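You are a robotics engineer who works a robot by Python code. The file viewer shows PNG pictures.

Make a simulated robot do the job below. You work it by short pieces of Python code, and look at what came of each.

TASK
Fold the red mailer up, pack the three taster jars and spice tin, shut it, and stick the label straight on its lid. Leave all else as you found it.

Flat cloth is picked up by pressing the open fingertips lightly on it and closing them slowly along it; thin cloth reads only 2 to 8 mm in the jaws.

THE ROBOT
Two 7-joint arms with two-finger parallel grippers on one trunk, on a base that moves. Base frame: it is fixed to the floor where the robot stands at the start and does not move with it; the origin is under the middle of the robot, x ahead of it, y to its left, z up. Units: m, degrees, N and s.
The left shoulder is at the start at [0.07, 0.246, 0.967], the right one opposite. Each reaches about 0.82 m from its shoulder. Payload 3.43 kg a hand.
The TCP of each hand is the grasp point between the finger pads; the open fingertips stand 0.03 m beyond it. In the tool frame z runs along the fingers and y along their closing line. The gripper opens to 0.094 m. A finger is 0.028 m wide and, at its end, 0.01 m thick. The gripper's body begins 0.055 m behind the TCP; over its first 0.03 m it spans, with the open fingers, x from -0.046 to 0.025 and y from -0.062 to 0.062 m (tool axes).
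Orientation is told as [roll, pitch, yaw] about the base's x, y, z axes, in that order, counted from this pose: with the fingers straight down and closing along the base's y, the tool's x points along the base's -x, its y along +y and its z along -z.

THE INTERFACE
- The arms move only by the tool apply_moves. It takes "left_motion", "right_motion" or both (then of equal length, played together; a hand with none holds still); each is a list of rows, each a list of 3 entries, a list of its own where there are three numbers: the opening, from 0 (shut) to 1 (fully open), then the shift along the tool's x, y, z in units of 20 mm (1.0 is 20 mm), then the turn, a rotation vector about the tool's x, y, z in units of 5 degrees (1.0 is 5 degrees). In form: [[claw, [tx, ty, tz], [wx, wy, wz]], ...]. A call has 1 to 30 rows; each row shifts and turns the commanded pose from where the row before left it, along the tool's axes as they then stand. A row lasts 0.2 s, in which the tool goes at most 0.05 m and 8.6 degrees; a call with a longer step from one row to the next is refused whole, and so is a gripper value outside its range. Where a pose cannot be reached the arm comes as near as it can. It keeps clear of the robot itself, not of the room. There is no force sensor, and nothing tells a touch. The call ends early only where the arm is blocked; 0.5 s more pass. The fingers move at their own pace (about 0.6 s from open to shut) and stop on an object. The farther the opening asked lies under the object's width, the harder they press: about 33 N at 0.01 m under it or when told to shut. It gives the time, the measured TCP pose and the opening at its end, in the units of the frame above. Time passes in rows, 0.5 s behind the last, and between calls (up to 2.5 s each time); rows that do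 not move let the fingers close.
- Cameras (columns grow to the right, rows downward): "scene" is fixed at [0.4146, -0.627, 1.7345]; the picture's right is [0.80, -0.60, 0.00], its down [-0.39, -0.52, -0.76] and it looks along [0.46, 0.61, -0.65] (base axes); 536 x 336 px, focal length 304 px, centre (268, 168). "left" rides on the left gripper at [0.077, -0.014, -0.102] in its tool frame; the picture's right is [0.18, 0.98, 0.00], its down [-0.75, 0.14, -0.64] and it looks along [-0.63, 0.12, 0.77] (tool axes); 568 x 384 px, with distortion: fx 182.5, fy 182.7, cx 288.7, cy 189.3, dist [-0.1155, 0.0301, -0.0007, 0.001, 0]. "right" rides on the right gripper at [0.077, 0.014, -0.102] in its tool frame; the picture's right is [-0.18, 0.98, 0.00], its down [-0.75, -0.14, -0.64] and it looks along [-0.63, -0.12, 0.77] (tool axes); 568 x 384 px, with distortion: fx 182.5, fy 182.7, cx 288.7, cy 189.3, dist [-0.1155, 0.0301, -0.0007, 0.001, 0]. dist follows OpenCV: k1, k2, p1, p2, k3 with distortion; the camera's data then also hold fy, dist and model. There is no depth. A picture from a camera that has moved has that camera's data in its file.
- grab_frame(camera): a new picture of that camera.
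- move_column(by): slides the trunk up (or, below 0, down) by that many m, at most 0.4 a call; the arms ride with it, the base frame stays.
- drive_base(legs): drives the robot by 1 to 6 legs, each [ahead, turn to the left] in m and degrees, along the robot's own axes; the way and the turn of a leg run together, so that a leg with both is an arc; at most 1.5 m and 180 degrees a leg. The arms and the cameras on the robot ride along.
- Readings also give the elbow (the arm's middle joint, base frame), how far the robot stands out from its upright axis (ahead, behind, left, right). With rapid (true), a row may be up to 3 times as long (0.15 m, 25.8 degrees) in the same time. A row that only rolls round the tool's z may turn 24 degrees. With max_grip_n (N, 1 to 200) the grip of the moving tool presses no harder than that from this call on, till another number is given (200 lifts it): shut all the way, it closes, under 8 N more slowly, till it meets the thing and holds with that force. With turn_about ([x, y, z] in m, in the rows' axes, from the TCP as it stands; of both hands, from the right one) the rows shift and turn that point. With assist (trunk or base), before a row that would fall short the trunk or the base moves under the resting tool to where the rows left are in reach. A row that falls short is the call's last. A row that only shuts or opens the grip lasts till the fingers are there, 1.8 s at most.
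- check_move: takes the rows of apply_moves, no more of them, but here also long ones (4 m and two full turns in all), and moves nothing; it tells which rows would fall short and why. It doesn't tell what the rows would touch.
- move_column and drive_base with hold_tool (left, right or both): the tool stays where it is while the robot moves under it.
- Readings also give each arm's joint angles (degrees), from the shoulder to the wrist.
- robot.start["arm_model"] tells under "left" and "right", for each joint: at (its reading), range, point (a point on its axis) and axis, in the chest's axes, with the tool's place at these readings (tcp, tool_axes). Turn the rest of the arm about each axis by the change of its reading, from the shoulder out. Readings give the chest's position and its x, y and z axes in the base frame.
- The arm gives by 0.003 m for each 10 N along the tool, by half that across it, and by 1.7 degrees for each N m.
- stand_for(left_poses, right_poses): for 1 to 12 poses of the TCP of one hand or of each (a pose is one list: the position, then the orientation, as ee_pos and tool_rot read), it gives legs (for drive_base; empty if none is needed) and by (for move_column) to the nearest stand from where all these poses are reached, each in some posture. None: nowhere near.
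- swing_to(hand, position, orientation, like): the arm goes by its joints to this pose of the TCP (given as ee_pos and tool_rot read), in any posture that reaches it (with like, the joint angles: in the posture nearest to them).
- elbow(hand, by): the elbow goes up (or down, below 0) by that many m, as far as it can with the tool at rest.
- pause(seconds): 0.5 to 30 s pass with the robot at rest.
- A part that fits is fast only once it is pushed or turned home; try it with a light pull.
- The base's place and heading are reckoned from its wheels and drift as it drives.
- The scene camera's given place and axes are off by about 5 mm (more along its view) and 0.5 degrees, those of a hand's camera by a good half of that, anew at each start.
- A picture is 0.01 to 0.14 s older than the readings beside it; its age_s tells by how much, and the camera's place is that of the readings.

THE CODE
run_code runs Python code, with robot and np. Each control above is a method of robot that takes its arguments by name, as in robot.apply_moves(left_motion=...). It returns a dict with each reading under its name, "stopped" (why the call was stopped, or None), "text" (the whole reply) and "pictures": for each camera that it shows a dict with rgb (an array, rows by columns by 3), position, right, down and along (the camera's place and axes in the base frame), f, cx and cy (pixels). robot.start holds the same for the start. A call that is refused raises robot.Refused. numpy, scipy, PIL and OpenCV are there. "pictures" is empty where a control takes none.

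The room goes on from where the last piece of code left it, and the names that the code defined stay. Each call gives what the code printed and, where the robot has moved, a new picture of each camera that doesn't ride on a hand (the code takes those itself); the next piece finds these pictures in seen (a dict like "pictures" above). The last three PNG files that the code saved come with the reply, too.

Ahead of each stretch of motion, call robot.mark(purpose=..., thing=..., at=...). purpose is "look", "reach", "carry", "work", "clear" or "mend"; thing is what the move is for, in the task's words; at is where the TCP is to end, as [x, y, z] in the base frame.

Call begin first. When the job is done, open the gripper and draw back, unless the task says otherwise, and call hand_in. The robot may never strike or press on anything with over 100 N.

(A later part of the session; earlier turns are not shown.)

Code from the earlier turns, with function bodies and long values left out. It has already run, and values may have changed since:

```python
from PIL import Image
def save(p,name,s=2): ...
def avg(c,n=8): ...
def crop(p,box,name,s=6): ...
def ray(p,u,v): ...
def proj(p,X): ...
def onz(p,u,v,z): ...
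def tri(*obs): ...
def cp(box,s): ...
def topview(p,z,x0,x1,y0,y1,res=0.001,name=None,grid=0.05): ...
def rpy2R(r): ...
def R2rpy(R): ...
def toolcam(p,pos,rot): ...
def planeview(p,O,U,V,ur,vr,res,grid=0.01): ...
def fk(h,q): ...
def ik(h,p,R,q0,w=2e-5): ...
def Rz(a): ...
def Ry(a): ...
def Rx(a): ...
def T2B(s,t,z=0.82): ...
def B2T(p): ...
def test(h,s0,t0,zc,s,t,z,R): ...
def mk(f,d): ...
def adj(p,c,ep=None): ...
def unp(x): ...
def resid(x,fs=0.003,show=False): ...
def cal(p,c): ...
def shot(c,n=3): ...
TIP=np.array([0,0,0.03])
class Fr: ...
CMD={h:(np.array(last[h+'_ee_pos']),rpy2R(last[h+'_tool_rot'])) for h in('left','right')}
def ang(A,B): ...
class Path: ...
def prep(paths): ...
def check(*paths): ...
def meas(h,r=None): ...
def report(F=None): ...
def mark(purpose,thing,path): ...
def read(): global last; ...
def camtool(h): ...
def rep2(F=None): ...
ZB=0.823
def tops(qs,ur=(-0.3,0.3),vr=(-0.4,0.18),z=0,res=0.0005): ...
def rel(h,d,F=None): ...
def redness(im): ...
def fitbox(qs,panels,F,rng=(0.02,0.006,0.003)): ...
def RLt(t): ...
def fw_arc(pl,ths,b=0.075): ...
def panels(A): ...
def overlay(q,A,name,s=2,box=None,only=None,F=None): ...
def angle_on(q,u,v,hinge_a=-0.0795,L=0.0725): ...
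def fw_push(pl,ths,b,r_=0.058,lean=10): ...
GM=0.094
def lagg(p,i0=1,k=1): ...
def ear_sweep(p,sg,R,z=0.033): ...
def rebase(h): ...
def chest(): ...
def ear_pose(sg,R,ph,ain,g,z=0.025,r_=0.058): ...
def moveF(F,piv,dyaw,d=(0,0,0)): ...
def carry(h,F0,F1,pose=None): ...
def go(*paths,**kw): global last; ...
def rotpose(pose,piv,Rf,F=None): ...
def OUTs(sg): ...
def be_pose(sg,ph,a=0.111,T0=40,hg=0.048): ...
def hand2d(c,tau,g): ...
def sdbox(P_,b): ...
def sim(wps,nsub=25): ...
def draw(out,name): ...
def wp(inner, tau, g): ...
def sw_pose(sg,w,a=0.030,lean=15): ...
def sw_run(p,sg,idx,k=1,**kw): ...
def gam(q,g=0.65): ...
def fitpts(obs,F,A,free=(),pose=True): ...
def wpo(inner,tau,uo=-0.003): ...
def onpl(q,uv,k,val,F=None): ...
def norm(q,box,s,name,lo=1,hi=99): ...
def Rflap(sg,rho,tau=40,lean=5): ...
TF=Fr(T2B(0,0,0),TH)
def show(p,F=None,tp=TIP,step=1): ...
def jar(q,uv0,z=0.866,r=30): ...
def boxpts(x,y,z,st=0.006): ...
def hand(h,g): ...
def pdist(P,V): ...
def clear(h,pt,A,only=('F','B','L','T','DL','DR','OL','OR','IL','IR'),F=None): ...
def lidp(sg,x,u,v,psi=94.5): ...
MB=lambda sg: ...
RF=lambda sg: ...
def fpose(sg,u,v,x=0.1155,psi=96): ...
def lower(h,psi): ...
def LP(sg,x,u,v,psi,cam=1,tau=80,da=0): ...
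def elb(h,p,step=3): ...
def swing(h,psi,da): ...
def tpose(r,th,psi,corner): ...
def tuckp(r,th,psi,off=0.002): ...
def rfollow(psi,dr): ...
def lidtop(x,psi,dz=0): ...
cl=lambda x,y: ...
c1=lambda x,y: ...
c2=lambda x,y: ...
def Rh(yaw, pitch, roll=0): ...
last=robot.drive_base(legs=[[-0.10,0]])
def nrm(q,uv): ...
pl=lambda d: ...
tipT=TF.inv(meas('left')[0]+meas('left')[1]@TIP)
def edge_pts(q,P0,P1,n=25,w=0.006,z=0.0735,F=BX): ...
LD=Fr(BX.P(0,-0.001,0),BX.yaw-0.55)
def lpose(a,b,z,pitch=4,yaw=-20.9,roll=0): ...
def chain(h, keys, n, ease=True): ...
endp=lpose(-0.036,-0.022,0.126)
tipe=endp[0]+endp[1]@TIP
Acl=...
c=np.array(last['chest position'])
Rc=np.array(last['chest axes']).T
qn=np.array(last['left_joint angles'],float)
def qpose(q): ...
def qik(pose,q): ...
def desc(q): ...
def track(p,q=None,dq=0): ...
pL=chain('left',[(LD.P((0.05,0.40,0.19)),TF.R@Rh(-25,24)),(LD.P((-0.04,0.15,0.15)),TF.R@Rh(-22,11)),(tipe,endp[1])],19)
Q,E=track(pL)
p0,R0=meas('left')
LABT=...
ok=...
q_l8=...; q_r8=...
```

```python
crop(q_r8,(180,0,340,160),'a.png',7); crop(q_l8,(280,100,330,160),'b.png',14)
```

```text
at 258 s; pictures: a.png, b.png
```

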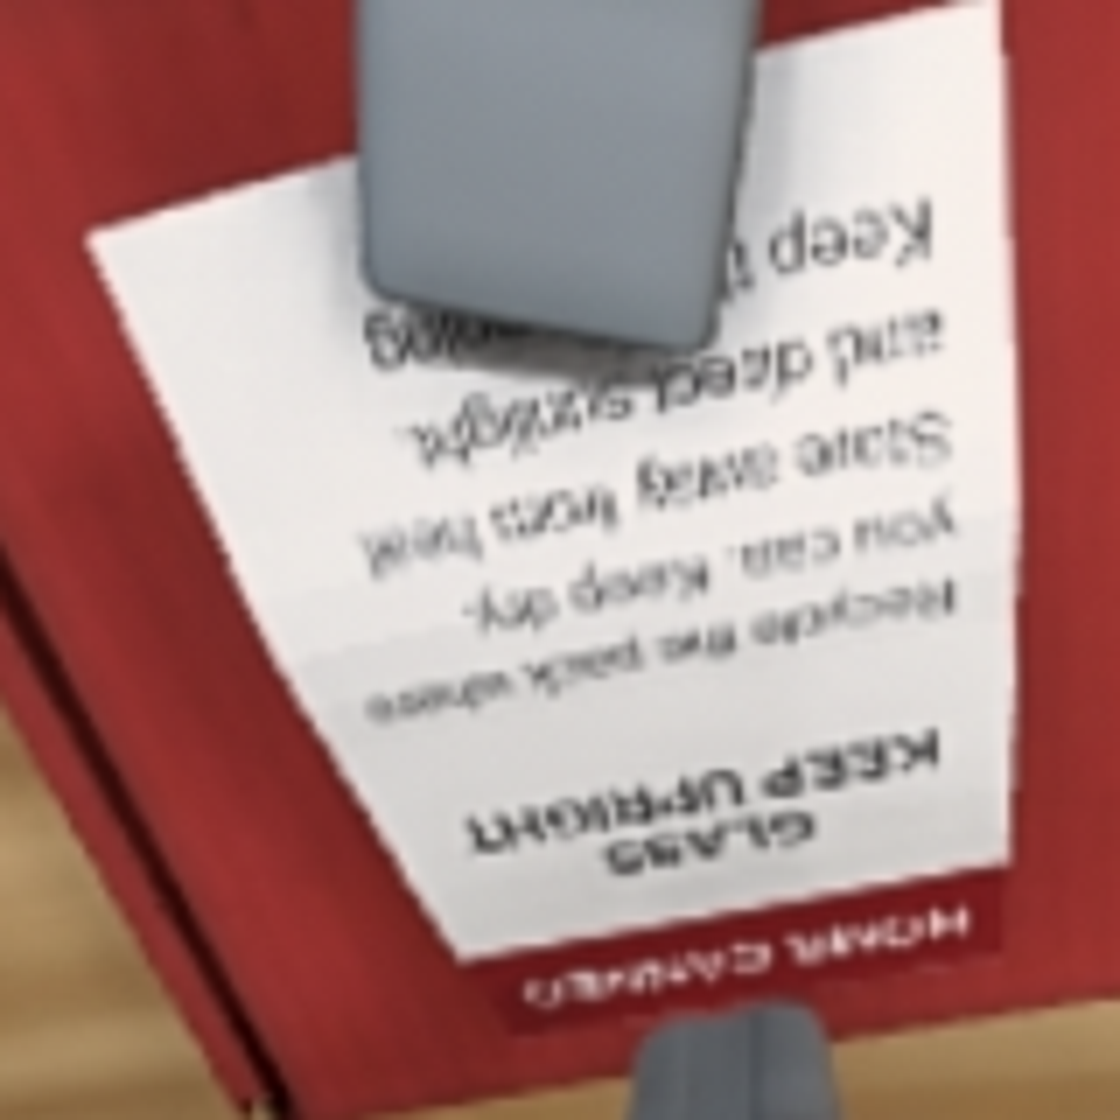

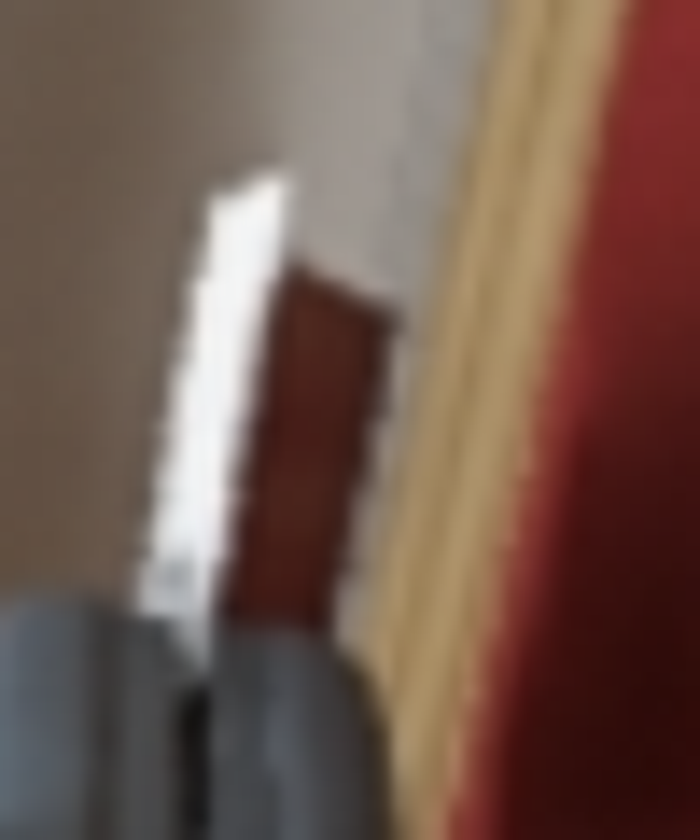

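```python
c8=cp((180,0),7); c9=cp((280,100),14)
for nm,a,b in [('nR',c8(84,236),c9(295,168)),('fR',c8(510,1036),c9(400,315))]:
    X,r=tri((q_r8,*a),(q_l8,*b)); print(nm,(LD.inv(X)*1000).round(1),np.round(r,4))
def pair(q,uR,uL,w=0.077):
    from scipy.optimize import brentq
    f=lambda z:np.linalg.norm(onz(q,*uR,ZB+z)-onz(q,*uL,ZB+z))-w
    z=brentq(f,0.03,0.2); A,B=LD.inv(onz(q,*uR,ZB+z)),LD.inv(onz(q,*uL,ZB+z)); return ((A+B)/2*1000).round(1), round(np.degrees(np.arctan2(-(B-A)[0],(B-A)[1])),2)
for w in (0.076,0.078):
    print(w,'near',pair(q_r8,c8(84,236),c8(998,-3),w),'header',pair(q_r8,c8(458,963),c8(1011,860),w),'far',pair(q_r8,c8(510,1036),c8(1000,957),w))
```

```text
nR [-50.3 -59.5 128.5] [0.0001 0.0001]
fR [ 54.6 -59.3  97.6] [0.0005 0.0005]
0.076 near (array([-50.3, -21.9, 127.7]), np.float64(-0.1)) header (array([ 35.1, -21.9, 107. ]), np.float64(0.66)) far (array([ 56.6, -22.7,  95.1]), np.float64(-0.38))
0.078 near (array([-50.2, -22.4, 124.2]), np.float64(-0.1)) header (array([ 37.4, -22.4, 102.9]), np.float64(0.66)) far (array([ 59.4, -23.1,  90.7]), np.float64(-0.38))
at 258 s; pictures: none, as the robot has not moved
```

```python
rebase('left'); p0,R0=CMD['left']
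D=lambda d:(p0+LD.R@np.array(d),R0)
pL=Path('left'); pL.to(D((0.002,0.001,-0.022)),n=4).to(D((-0.003,0.001,-0.033)),n=3)
RT3=Ry(-2)
pR=Path('right'); pR.to(LD.pose((0.041,-0.021,0.102),RT3),n=7)
check(pL,pR); print(clear('left',pL.pts[-1],Acl,only=('F','L','OL'),F=LD))
mark('carry','label',pL); go(pL,pR); report(LD)
q_l9=shot('left'); q_r9=shot('right'); crop(q_l9,(240,60,400,220),'l.png',6); save(q_r9,'r.png',2)
```

```text
check 7 rows: every row is in reach
{'fing': ('L', 5), 'body': ('F', 20), 'wrist': ('table', 60), 'cam': ('F', 98)}
left tip [-0.0401 -0.0218  0.0941] err mm [-2.   0.4 -0.1] rot err [-0.  0.  0.] gap 0.0001 q [ 91.   6.  67. 106. -35. 100.  -7.]
right tip [ 0.0406 -0.0223  0.1033] err mm [-0.4 -1.3  1.3] rot err [ 0.1 -0.2 -0.1] gap 0.0 q [121.  12.  48.  63. -21. -90.  57.]
at 260 s; pictures: scene, l.png, r.png
```

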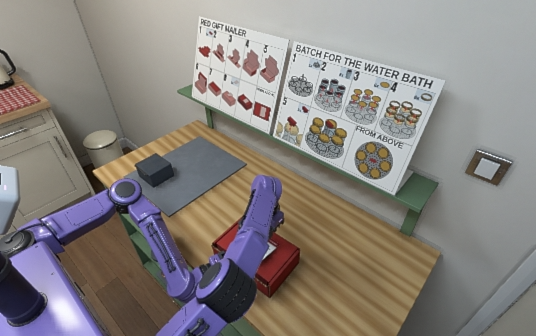

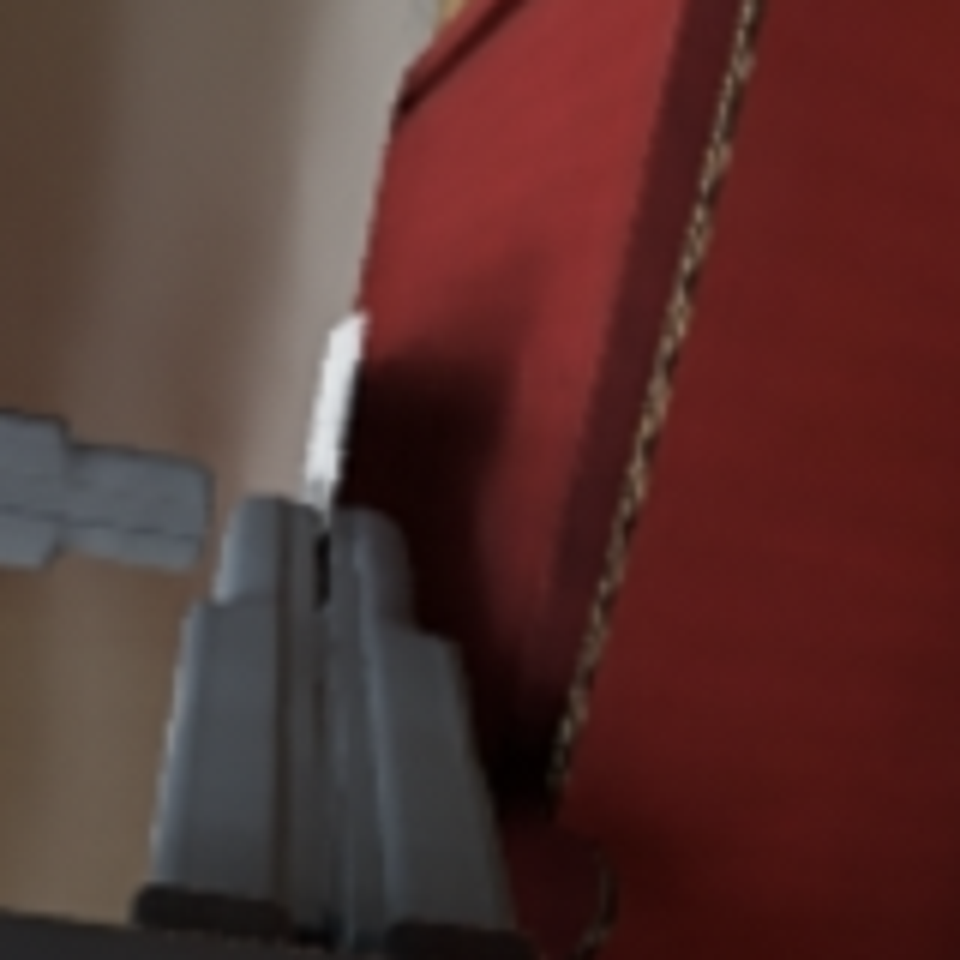

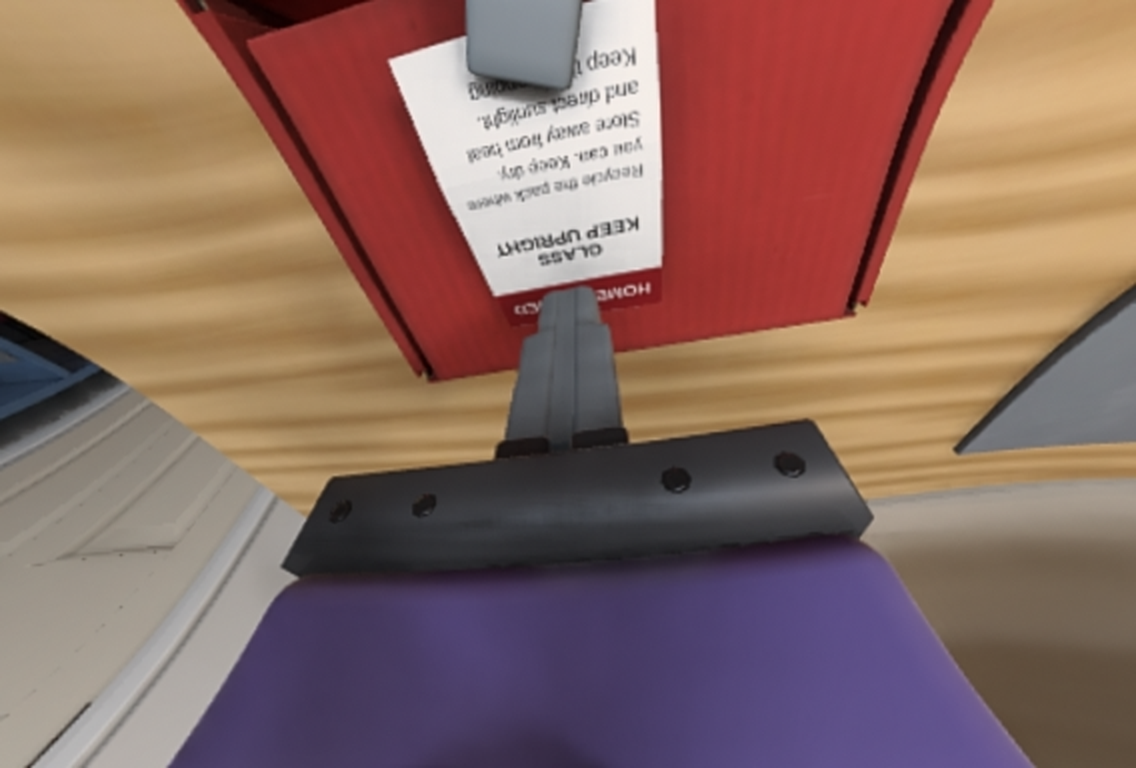

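```python
h2=lambda x,y:(x/2-.5,y/2-.5)
print('header',pair(q_r9,h2(496,297),h2(663,266),0.076),'far',pair(q_r9,h2(511,325),h2(662,300),0.076))
for nm,uv in [('fR',h2(511,325)),('fL',h2(662,300)),('lid FR',h2(246,42)),('back R',h2(429,382)),('back L',h2(857,315))]:
    print(nm,(LD.inv(onz(q_r9,*uv,ZB+0.073))*1000).round(1))
print('nR',(LD.inv(onz(q_r9,*h2(388,60),ZB+0.0955))*1000).round(1))
crop(q_r9,(235,120,345,180),'a.png',9)
```

```text
header (array([ 34.2, -19.7,  80.3]), np.float64(0.39)) far (array([ 54.9, -19.9,  73.6]), np.float64(-0.19))
fR [ 55.1 -58.1  73. ]
fL [55.4 18.2 73. ]
lid FR [ -71. -111.   73.]
back R [  83.4 -118.4   73. ]
back L [ 82.3 121.5  73. ]
nR [-54.8 -58.1  95.5]
at 260 s; pictures: a.png
```

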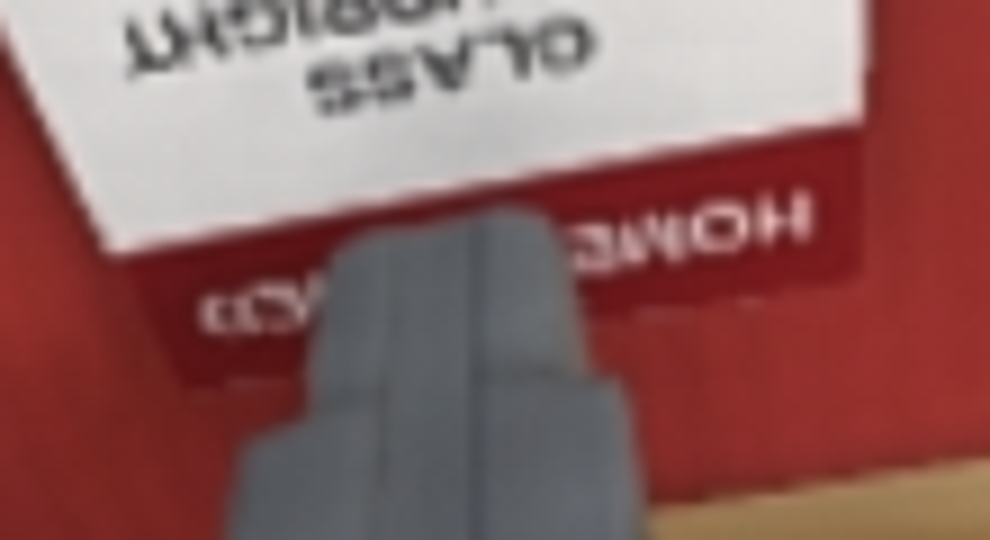

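```python
pR=Path('right'); pR.to(LD.pose((0.039,-0.021,0.080),RT3),n=2).to(LD.pose((0.039,-0.021,0.0735),RT3),n=2)
mark('work','label',pR); go(pR); report(LD)
q_l10=shot('left'); q_r10=shot('right'); save(q_l10,'l.png',2); save(q_r10,'r.png',2)
a=np.array(Image.fromarray(q_l9['rgb']).crop((320,0,420,110)).resize((600,660),Image.BICUBIC)); b=np.array(Image.fromarray(q_l10['rgb']).crop((320,0,420,110)).resize((600,660),Image.BICUBIC)); Image.fromarray(np.hstack([a,b])).save('a.png')
```

```text
left tip [-0.0399 -0.0219  0.0941] err mm [-1.8  0.3 -0.1] rot err [ 0.   0.1 -0. ] gap 0.0001 q [ 91.   6.  67. 106. -35. 100.  -7.]
right tip [ 0.0387 -0.0223  0.0747] err mm [-0.3 -1.3  1.2] rot err [ 0.1 -0.2 -0.1] gap 0.0 q [119.  13.  48.  65. -24. -86.  57.]
at 261 s; pictures: scene, l.png, r.png, a.png
```

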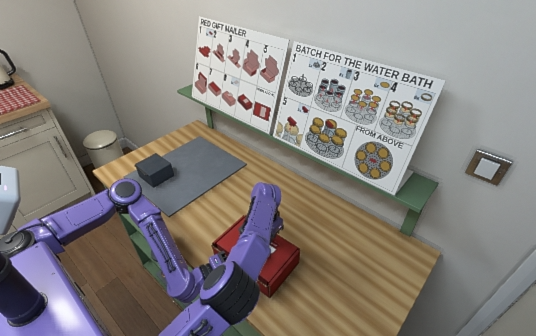

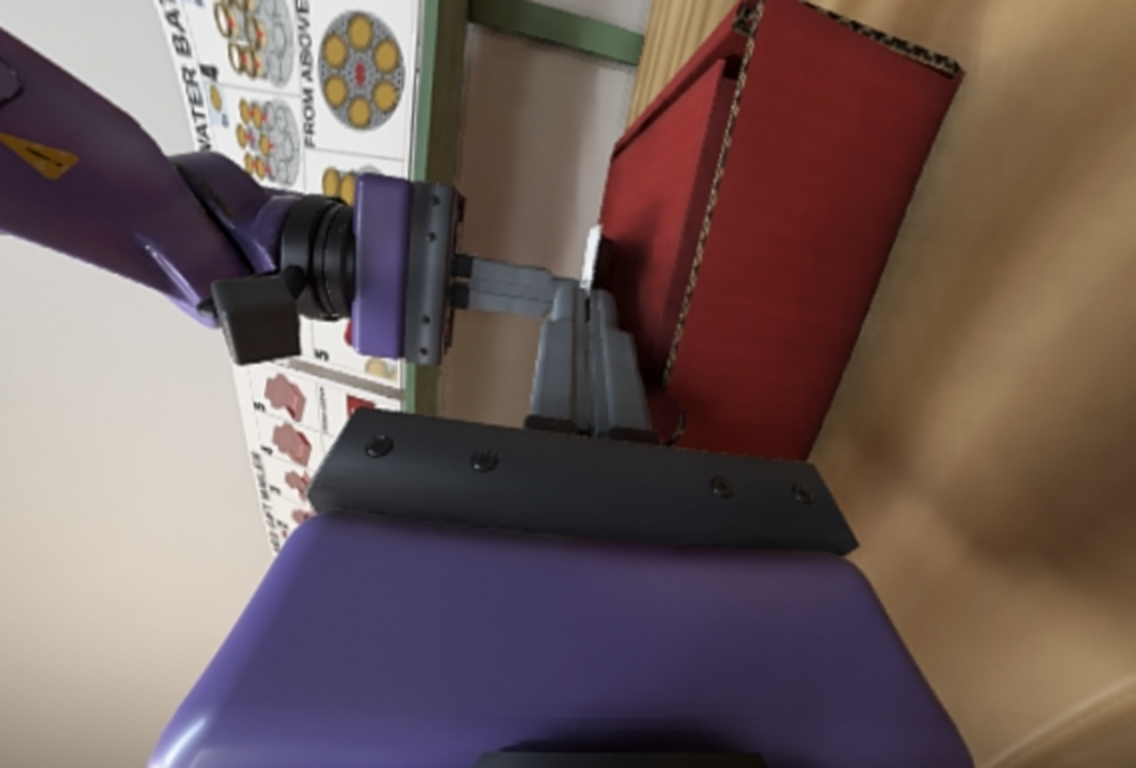

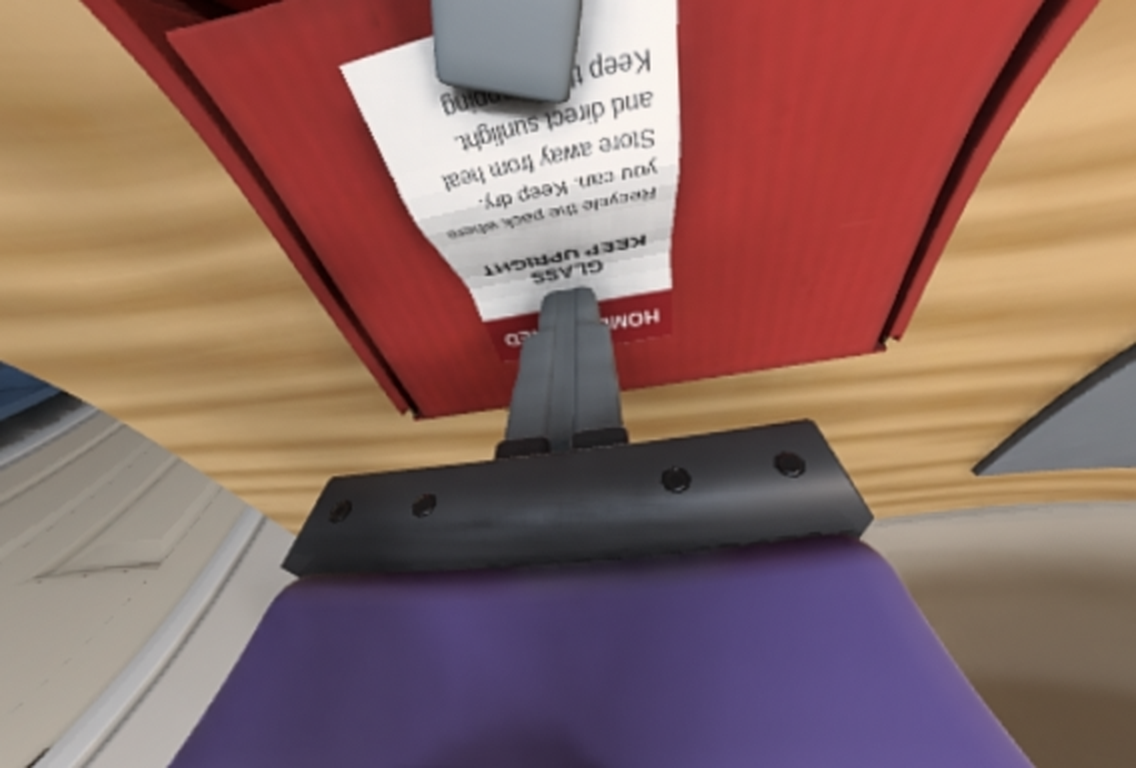

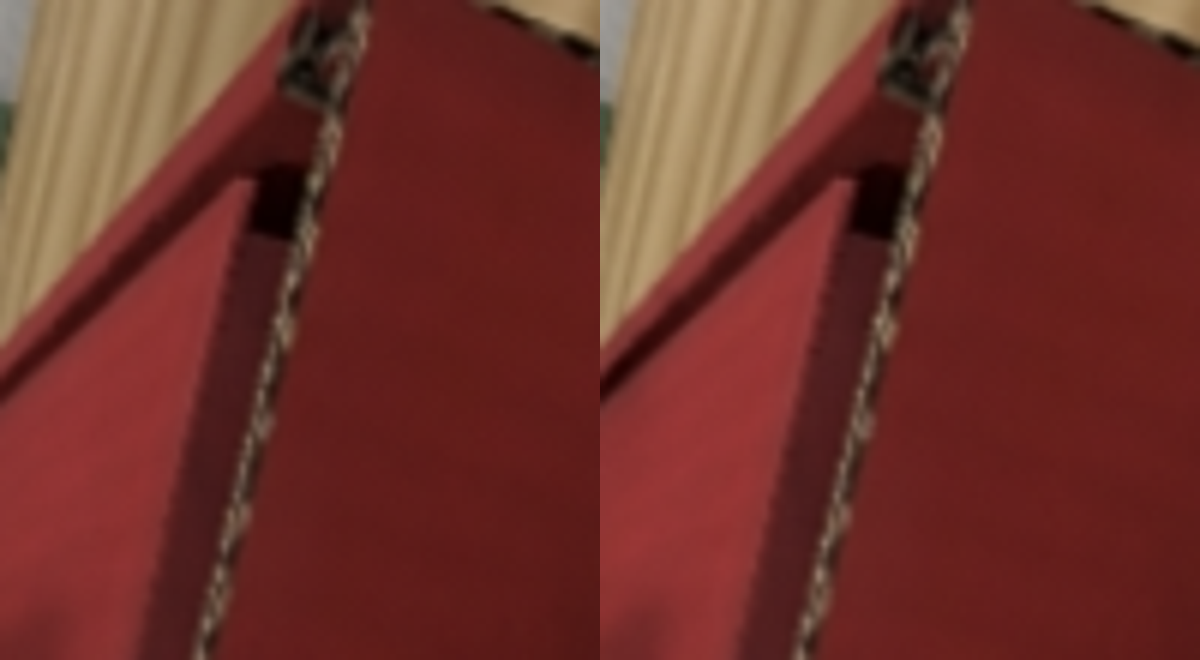

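```python
pR=Path('right'); pR.to(LD.pose((0.039,-0.021,0.0712),RT3),n=1).wait(1)
mark('work','label',pR); go(pR); report(LD)
q_l11=shot('left'); q_r11=shot('right'); crop(q_r11,(150,0,400,220),'r.png',4)
def side(qs_,box,s,name):
    Image.fromarray(np.hstack([np.array(Image.fromarray(q['rgb']).crop(box).resize(((box[2]-box[0])*s,(box[3]-box[1])*s),Image.BICUBIC)) for q in qs_])).save(name)
side([q_l10,q_l11],(320,0,420,110),6,'a.png')
```

```text
left tip [-0.0398 -0.0219  0.094 ] err mm [-1.7  0.3 -0.2] rot err [ 0.   0.1 -0. ] gap 0.0001 q [ 91.   6.  67. 106. -35. 100.  -7.]
right tip [ 0.038  -0.0214  0.0739] err mm [-1.  -0.4  2.7] rot err [ 0.2 -0.2 -0.1] gap 0.0 q [119.  13.  48.  65. -24. -86.  57.]
at 262 s; pictures: scene, r.png, a.png
```

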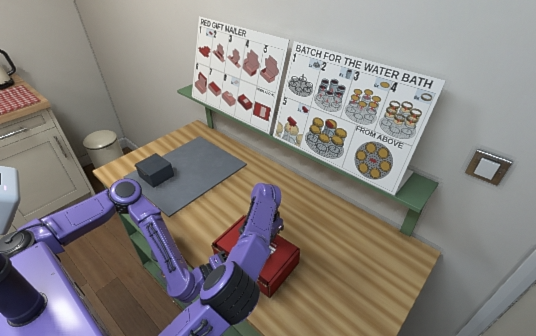

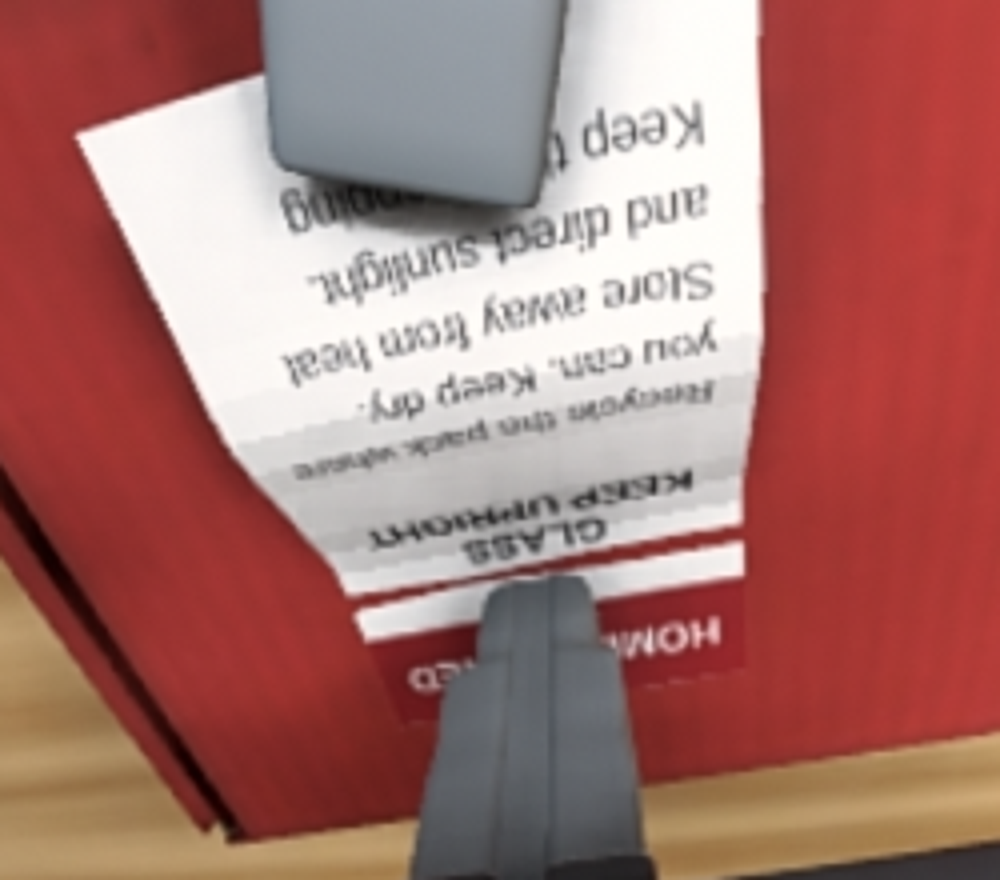

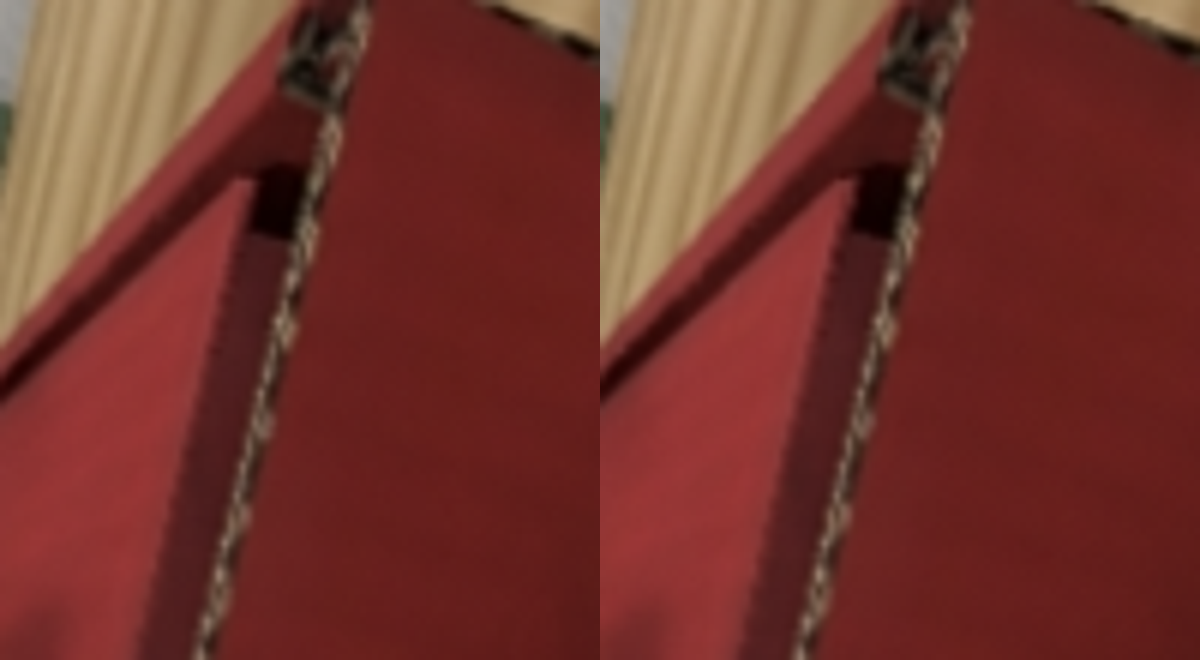

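```python
p0,R0=meas('left'); rebase('left'); p0,R0=CMD['left']; zt=R0[:,2].copy(); zt[2]=0; zt/=np.linalg.norm(zt)
pL=Path('left'); pL.add((p0+[0,0,0.002],R0),0.007/GM).wait(1)
pL.to((p0-0.035*zt+[0,0,0.002],R0),n=3)
pL.to(lpose(-0.125,0.06,0.125,pitch=8,yaw=-30),g=0.03/GM,via=[p0+R0@TIP-0.075*zt+[0,0,0.006]],n=6,gf=(0.4,1))
for pt in pL.pts: print(LD.inv(pt[0]+pt[1]@TIP).round(3),round(pt[2]*GM,3),clear('left',pt,Acl,only=('F','L','OL'),F=LD))
elb('left',pL,4); check(pL)
```

```text
[-0.04  -0.021  0.094] 0.0 {'fing': ('L', 4), 'body': ('F', 22), 'wrist': ('table', 60), 'cam': ('table', 99)}
[-0.04  -0.021  0.096] 0.007 {'fing': ('L', 3), 'body': ('F', 22), 'wrist': ('table', 62), 'cam': ('F', 100)}
[-0.04  -0.021  0.096] 0.007 {'fing': ('L', 3), 'body': ('F', 22), 'wrist': ('table', 62), 'cam': ('F', 100)}
[-0.05  -0.017  0.096] 0.007 {'fing': ('L', 3), 'body': ('F', 32), 'wrist': ('table', 62), 'cam': ('table', 101)}
[-0.063 -0.012  0.096] 0.007 {'fing': ('F', 4), 'body': ('table', 42), 'wrist': ('table', 62), 'cam': ('table', 101)}
[-0.073 -0.008  0.096] 0.007 {'fing': ('F', 7), 'body': ('table', 42), 'wrist': ('table', 62), 'cam': ('table', 101)}
[-0.084 -0.003  0.098] 0.007 {'fing': ('F', 12), 'body': ('table', 45), 'wrist': ('table', 64), 'cam': ('table', 104)}
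[-0.096  0.007  0.101] 0.007 {'fing': ('F', 17), 'body': ('table', 49), 'wrist': ('table', 70), 'cam': ('table', 110)}
[-0.108  0.02   0.107] 0.011 {'fing': ('F', 27), 'body': ('table', 56), 'wrist': ('table', 77), 'cam': ('table', 117)}
[-0.116  0.035  0.114] 0.018 {'fing': ('F', 36), 'body': ('table', 63), 'wrist': ('table', 86), 'cam': ('table', 126)}
[-0.122  0.049  0.12 ] 0.025 {'fing': ('F', 42), 'body': ('table', 71), 'wrist': ('table', 93), 'cam': ('table', 134)}
[-0.125  0.06   0.125] 0.03 {'fing': ('F', 47), 'body': ('table', 76), 'wrist': ('table', 99), 'cam': ('table', 141)}
  0 [ 91.   6.  67. 106. -35.  99.  -7.] 0.0 elbow [-0.05  0.12  1.06]
  4 [ 93.   6.  66. 111. -37. 105.  -8.] 0.0 elbow [-0.05  0.12  1.07]
  8 [ 96.  14.  65. 125. -38. 107.  -8.] 0.0 elbow [-0.06  0.16  1.09]
  11 [ 99.  26.  64. 137. -36.  99.  -6.] 0.0 elbow [-0.07  0.22  1.1 ]
check 11 rows: every row is in reach
at 262 s; pictures: scene
```

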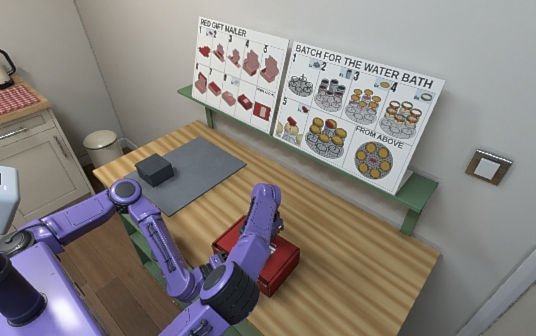

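```python
mark('clear','label',pL); go(pL); report(LD)
q_l12=shot('left'); q_r12=shot('right'); save(q_r12,'r.png',2); save(q_l12,'l.png',2)
```

```text
left tip [-0.1253  0.0576  0.1291] err mm [-0.3 -2.4  4.1] rot err [ 0.1 -0.1  0.2] gap 0.0301 q [100.  26.  65. 137. -35.  99.  -7.]
right tip [ 0.039  -0.0216  0.0716] err mm [-0.  -0.6  0.4] rot err [ 0.1 -0.2 -0.1] gap 0.0 q [119.  13.  48.  65. -24. -87.  57.]
at 264 s; pictures: scene, r.png, l.png
```

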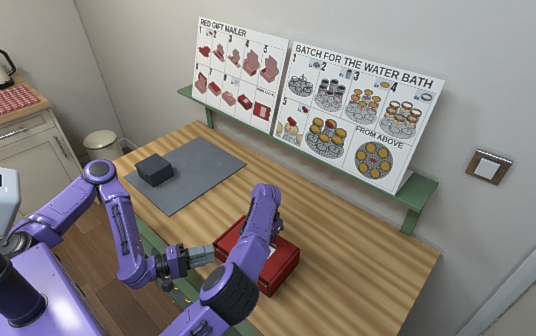

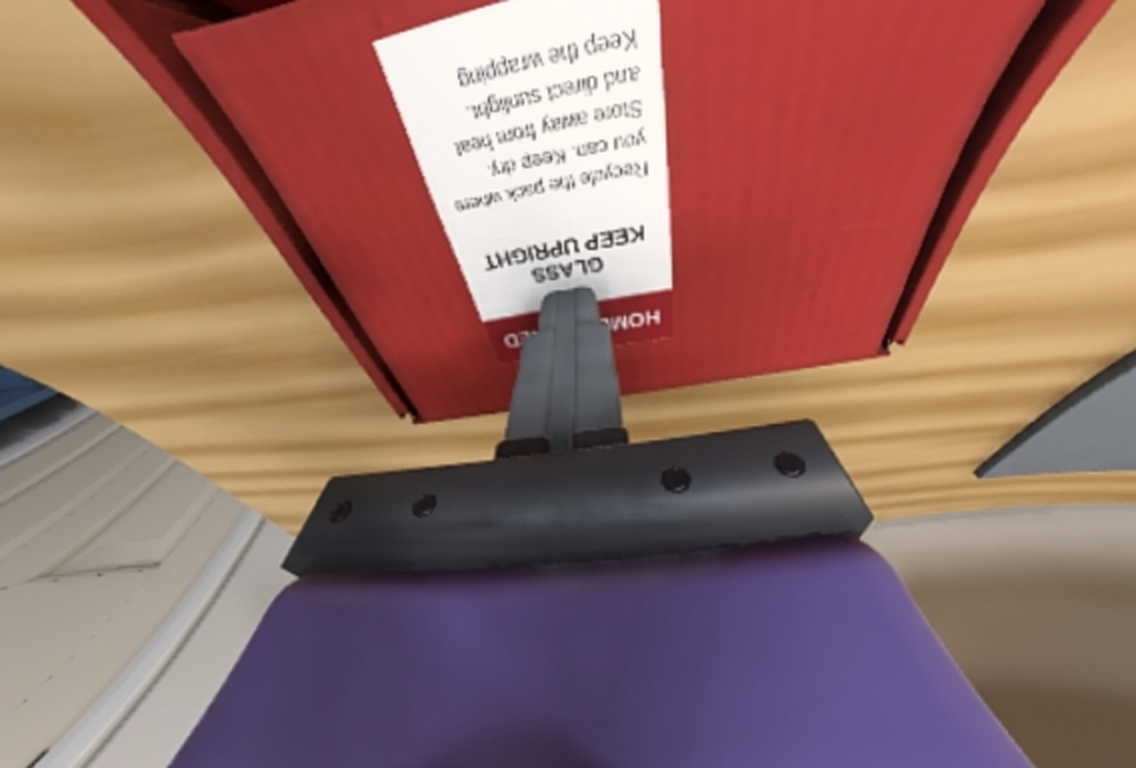

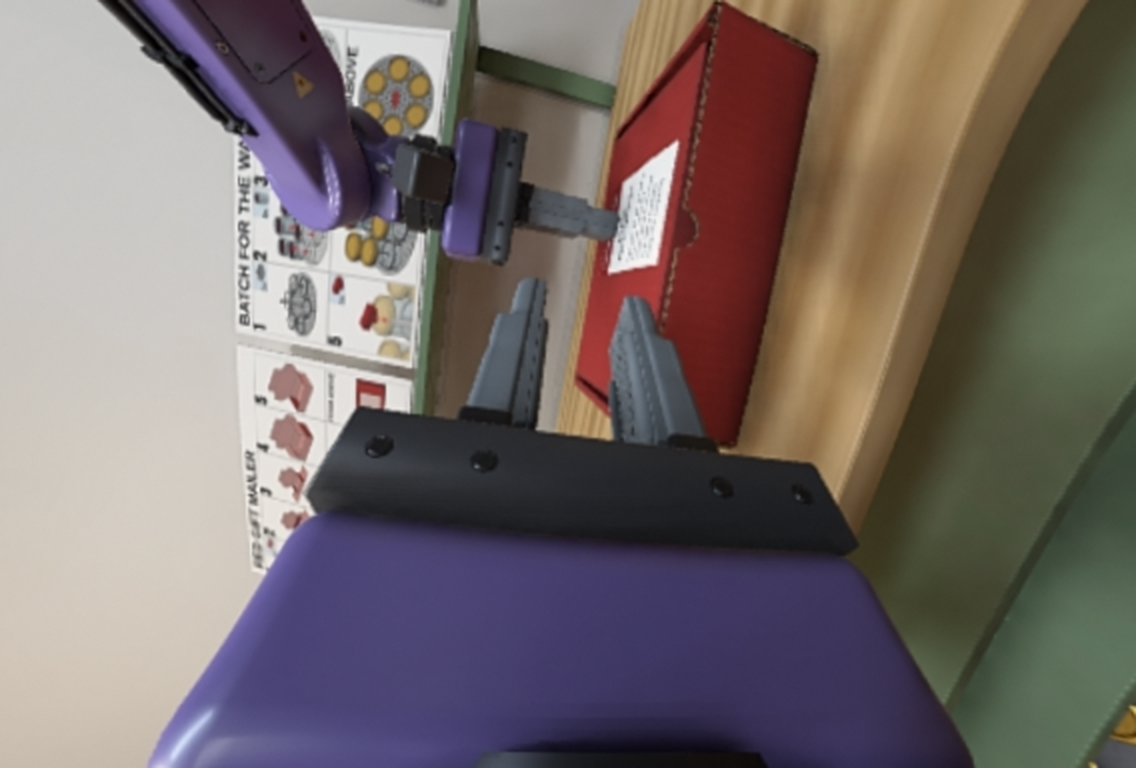

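```python
crop(q_l12,(290,0,370,145),'a.png',7); crop(q_r12,(40,0,220,60),'b.png',6)
X,r=tri((q_l12,*h2(678,139)),(q_r12,*h2(373,42))); print('label nR',(LD.inv(X)*1000).round(1),np.round(r,4))
print('lid FR on b=-112',onpl(q_r12,h2(172,35),1,-0.112,LD),'before',onpl(q_r10,h2(166,33),1,-0.112,LD))
```

```text
label nR [-61.1 -57.7  70.5] [0.0008 0.0008]
lid FR on b=-112 [-0.0725 -0.112   0.0661] before [-0.0722 -0.112   0.0693]
at 264 s; pictures: a.png, b.png
```

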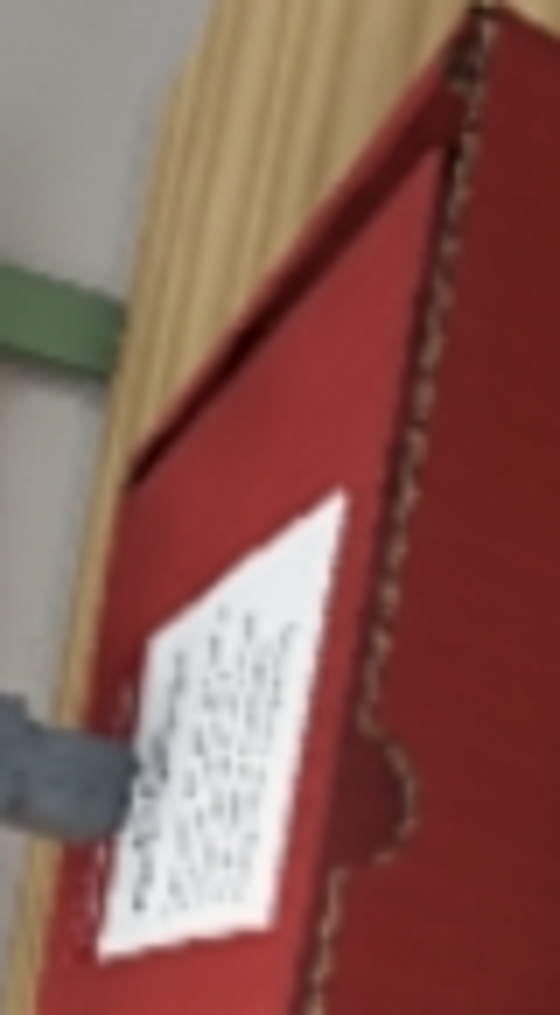

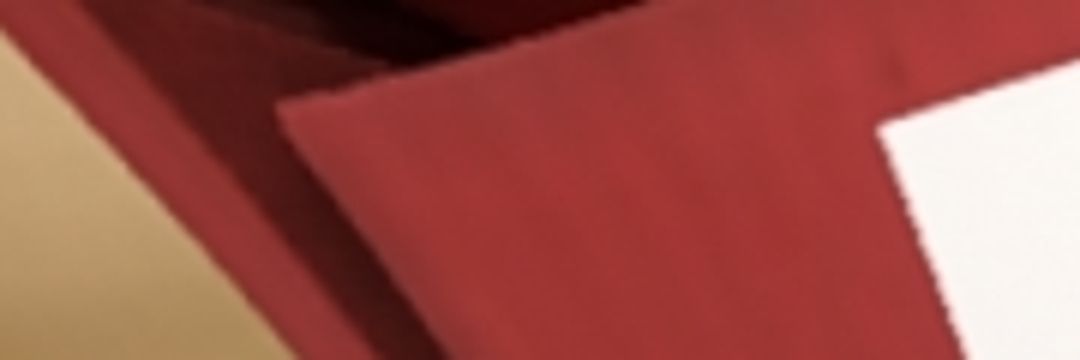

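```python
pR=Path('right'); pR.to(LD.pose((0.039,-0.021,0.0678),RT3),n=2).wait(1)
mark('work','label',pR); go(pR); report(LD)
q_l13=shot('left'); q_r13=shot('right'); save(q_r13,'r.png',2); side([q_l12,q_l13],(290,0,370,145),7,'a.png')
```

```text
left tip [-0.1256  0.0575  0.1292] err mm [-0.6 -2.5  4.2] rot err [ 0.  -0.2  0.3] gap 0.0301 q [100.  26.  65. 137. -35.  99.  -7.]
right tip [ 0.0391 -0.0216  0.0714] err mm [ 0.1 -0.6  3.6] rot err [ 0.1 -0.3 -0.1] gap 0.0 q [119.  13.  48.  65. -24. -86.  57.]
at 265 s; pictures: scene, r.png, a.png
```

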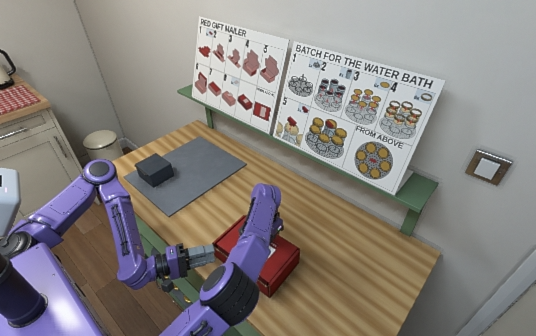

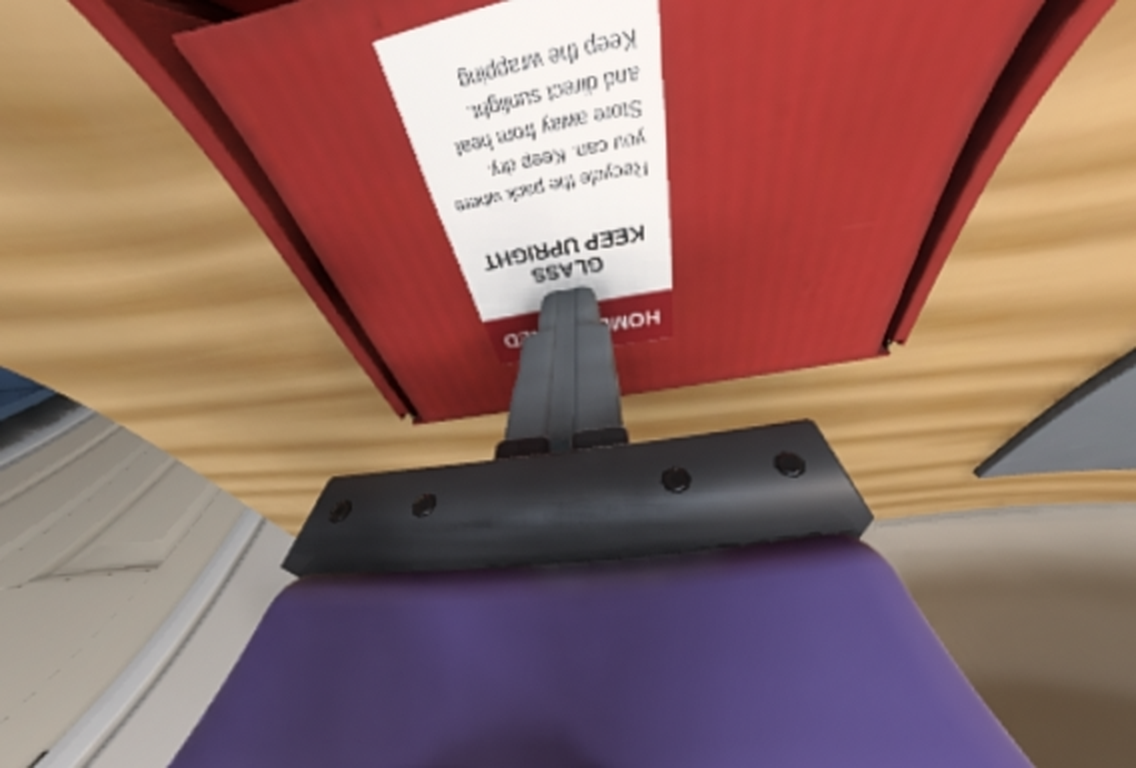

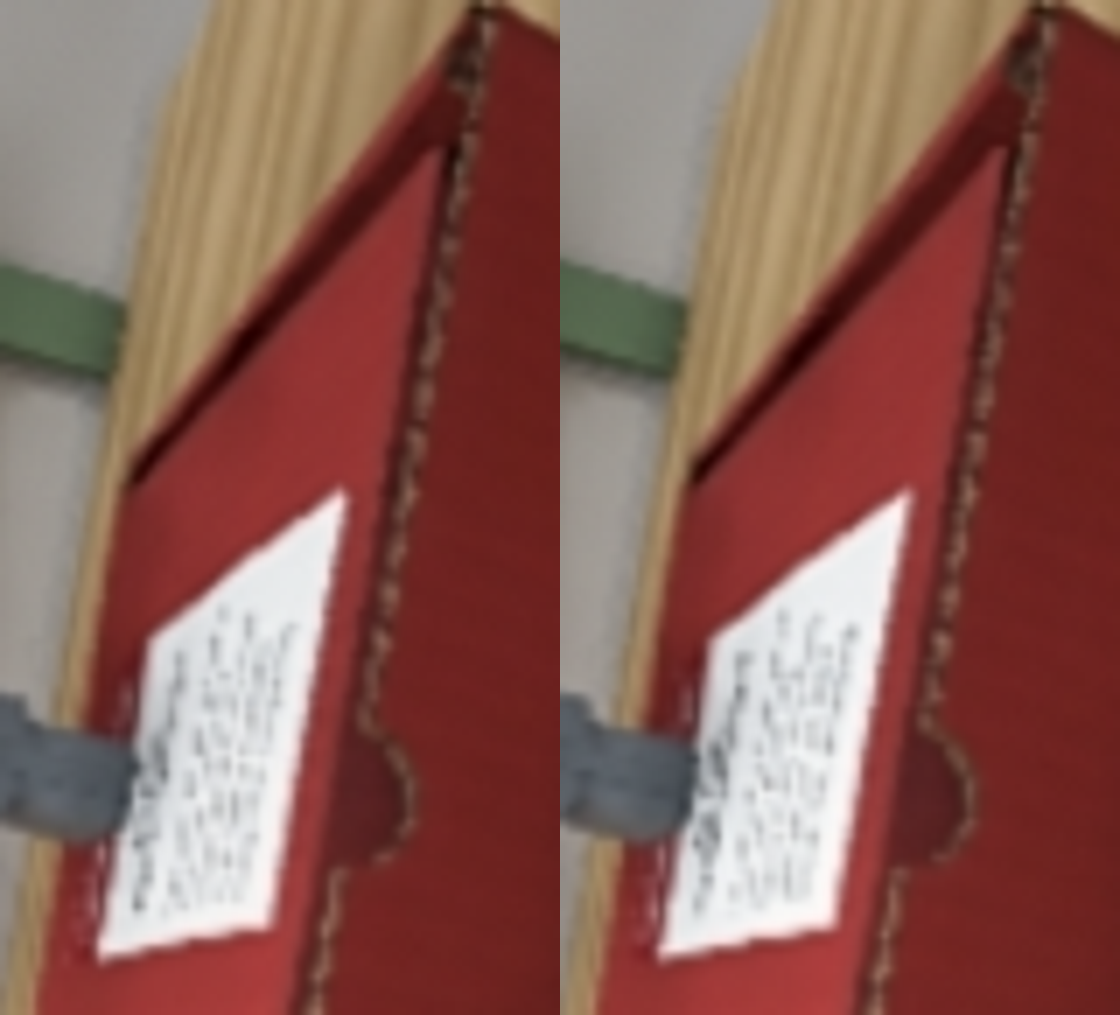

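```python
zl=lambda a:0.0714-0.024*(0.039-a)
def wp(a,d=0.0025,b=-0.021): return LD.pose((a,b,zl(a)-d),RT3)
pR=Path('right'); pR.to(wp(0.019),n=4,ease=False)
mark('work','label',pR); go(pR); report(LD)
q_l14=shot('left'); q_r14=shot('right'); save(q_r14,'r.png',2); side([q_l13,q_l14],(290,0,370,145),7,'a.png')
```

```text
left tip [-0.1257  0.0575  0.1292] err mm [-0.7 -2.5  4.2] rot err [ 0.  -0.2  0.3] gap 0.0301 q [100.  26.  65. 137. -35.  99.  -7.]
right tip [ 0.0192 -0.0206  0.0715] err mm [0.2 0.4 3.1] rot err [ 0.1 -0.5 -0.1] gap 0.0 q [122.  15.  46.  72. -26. -83.  58.]
at 266 s; pictures: scene, r.png, a.png
```

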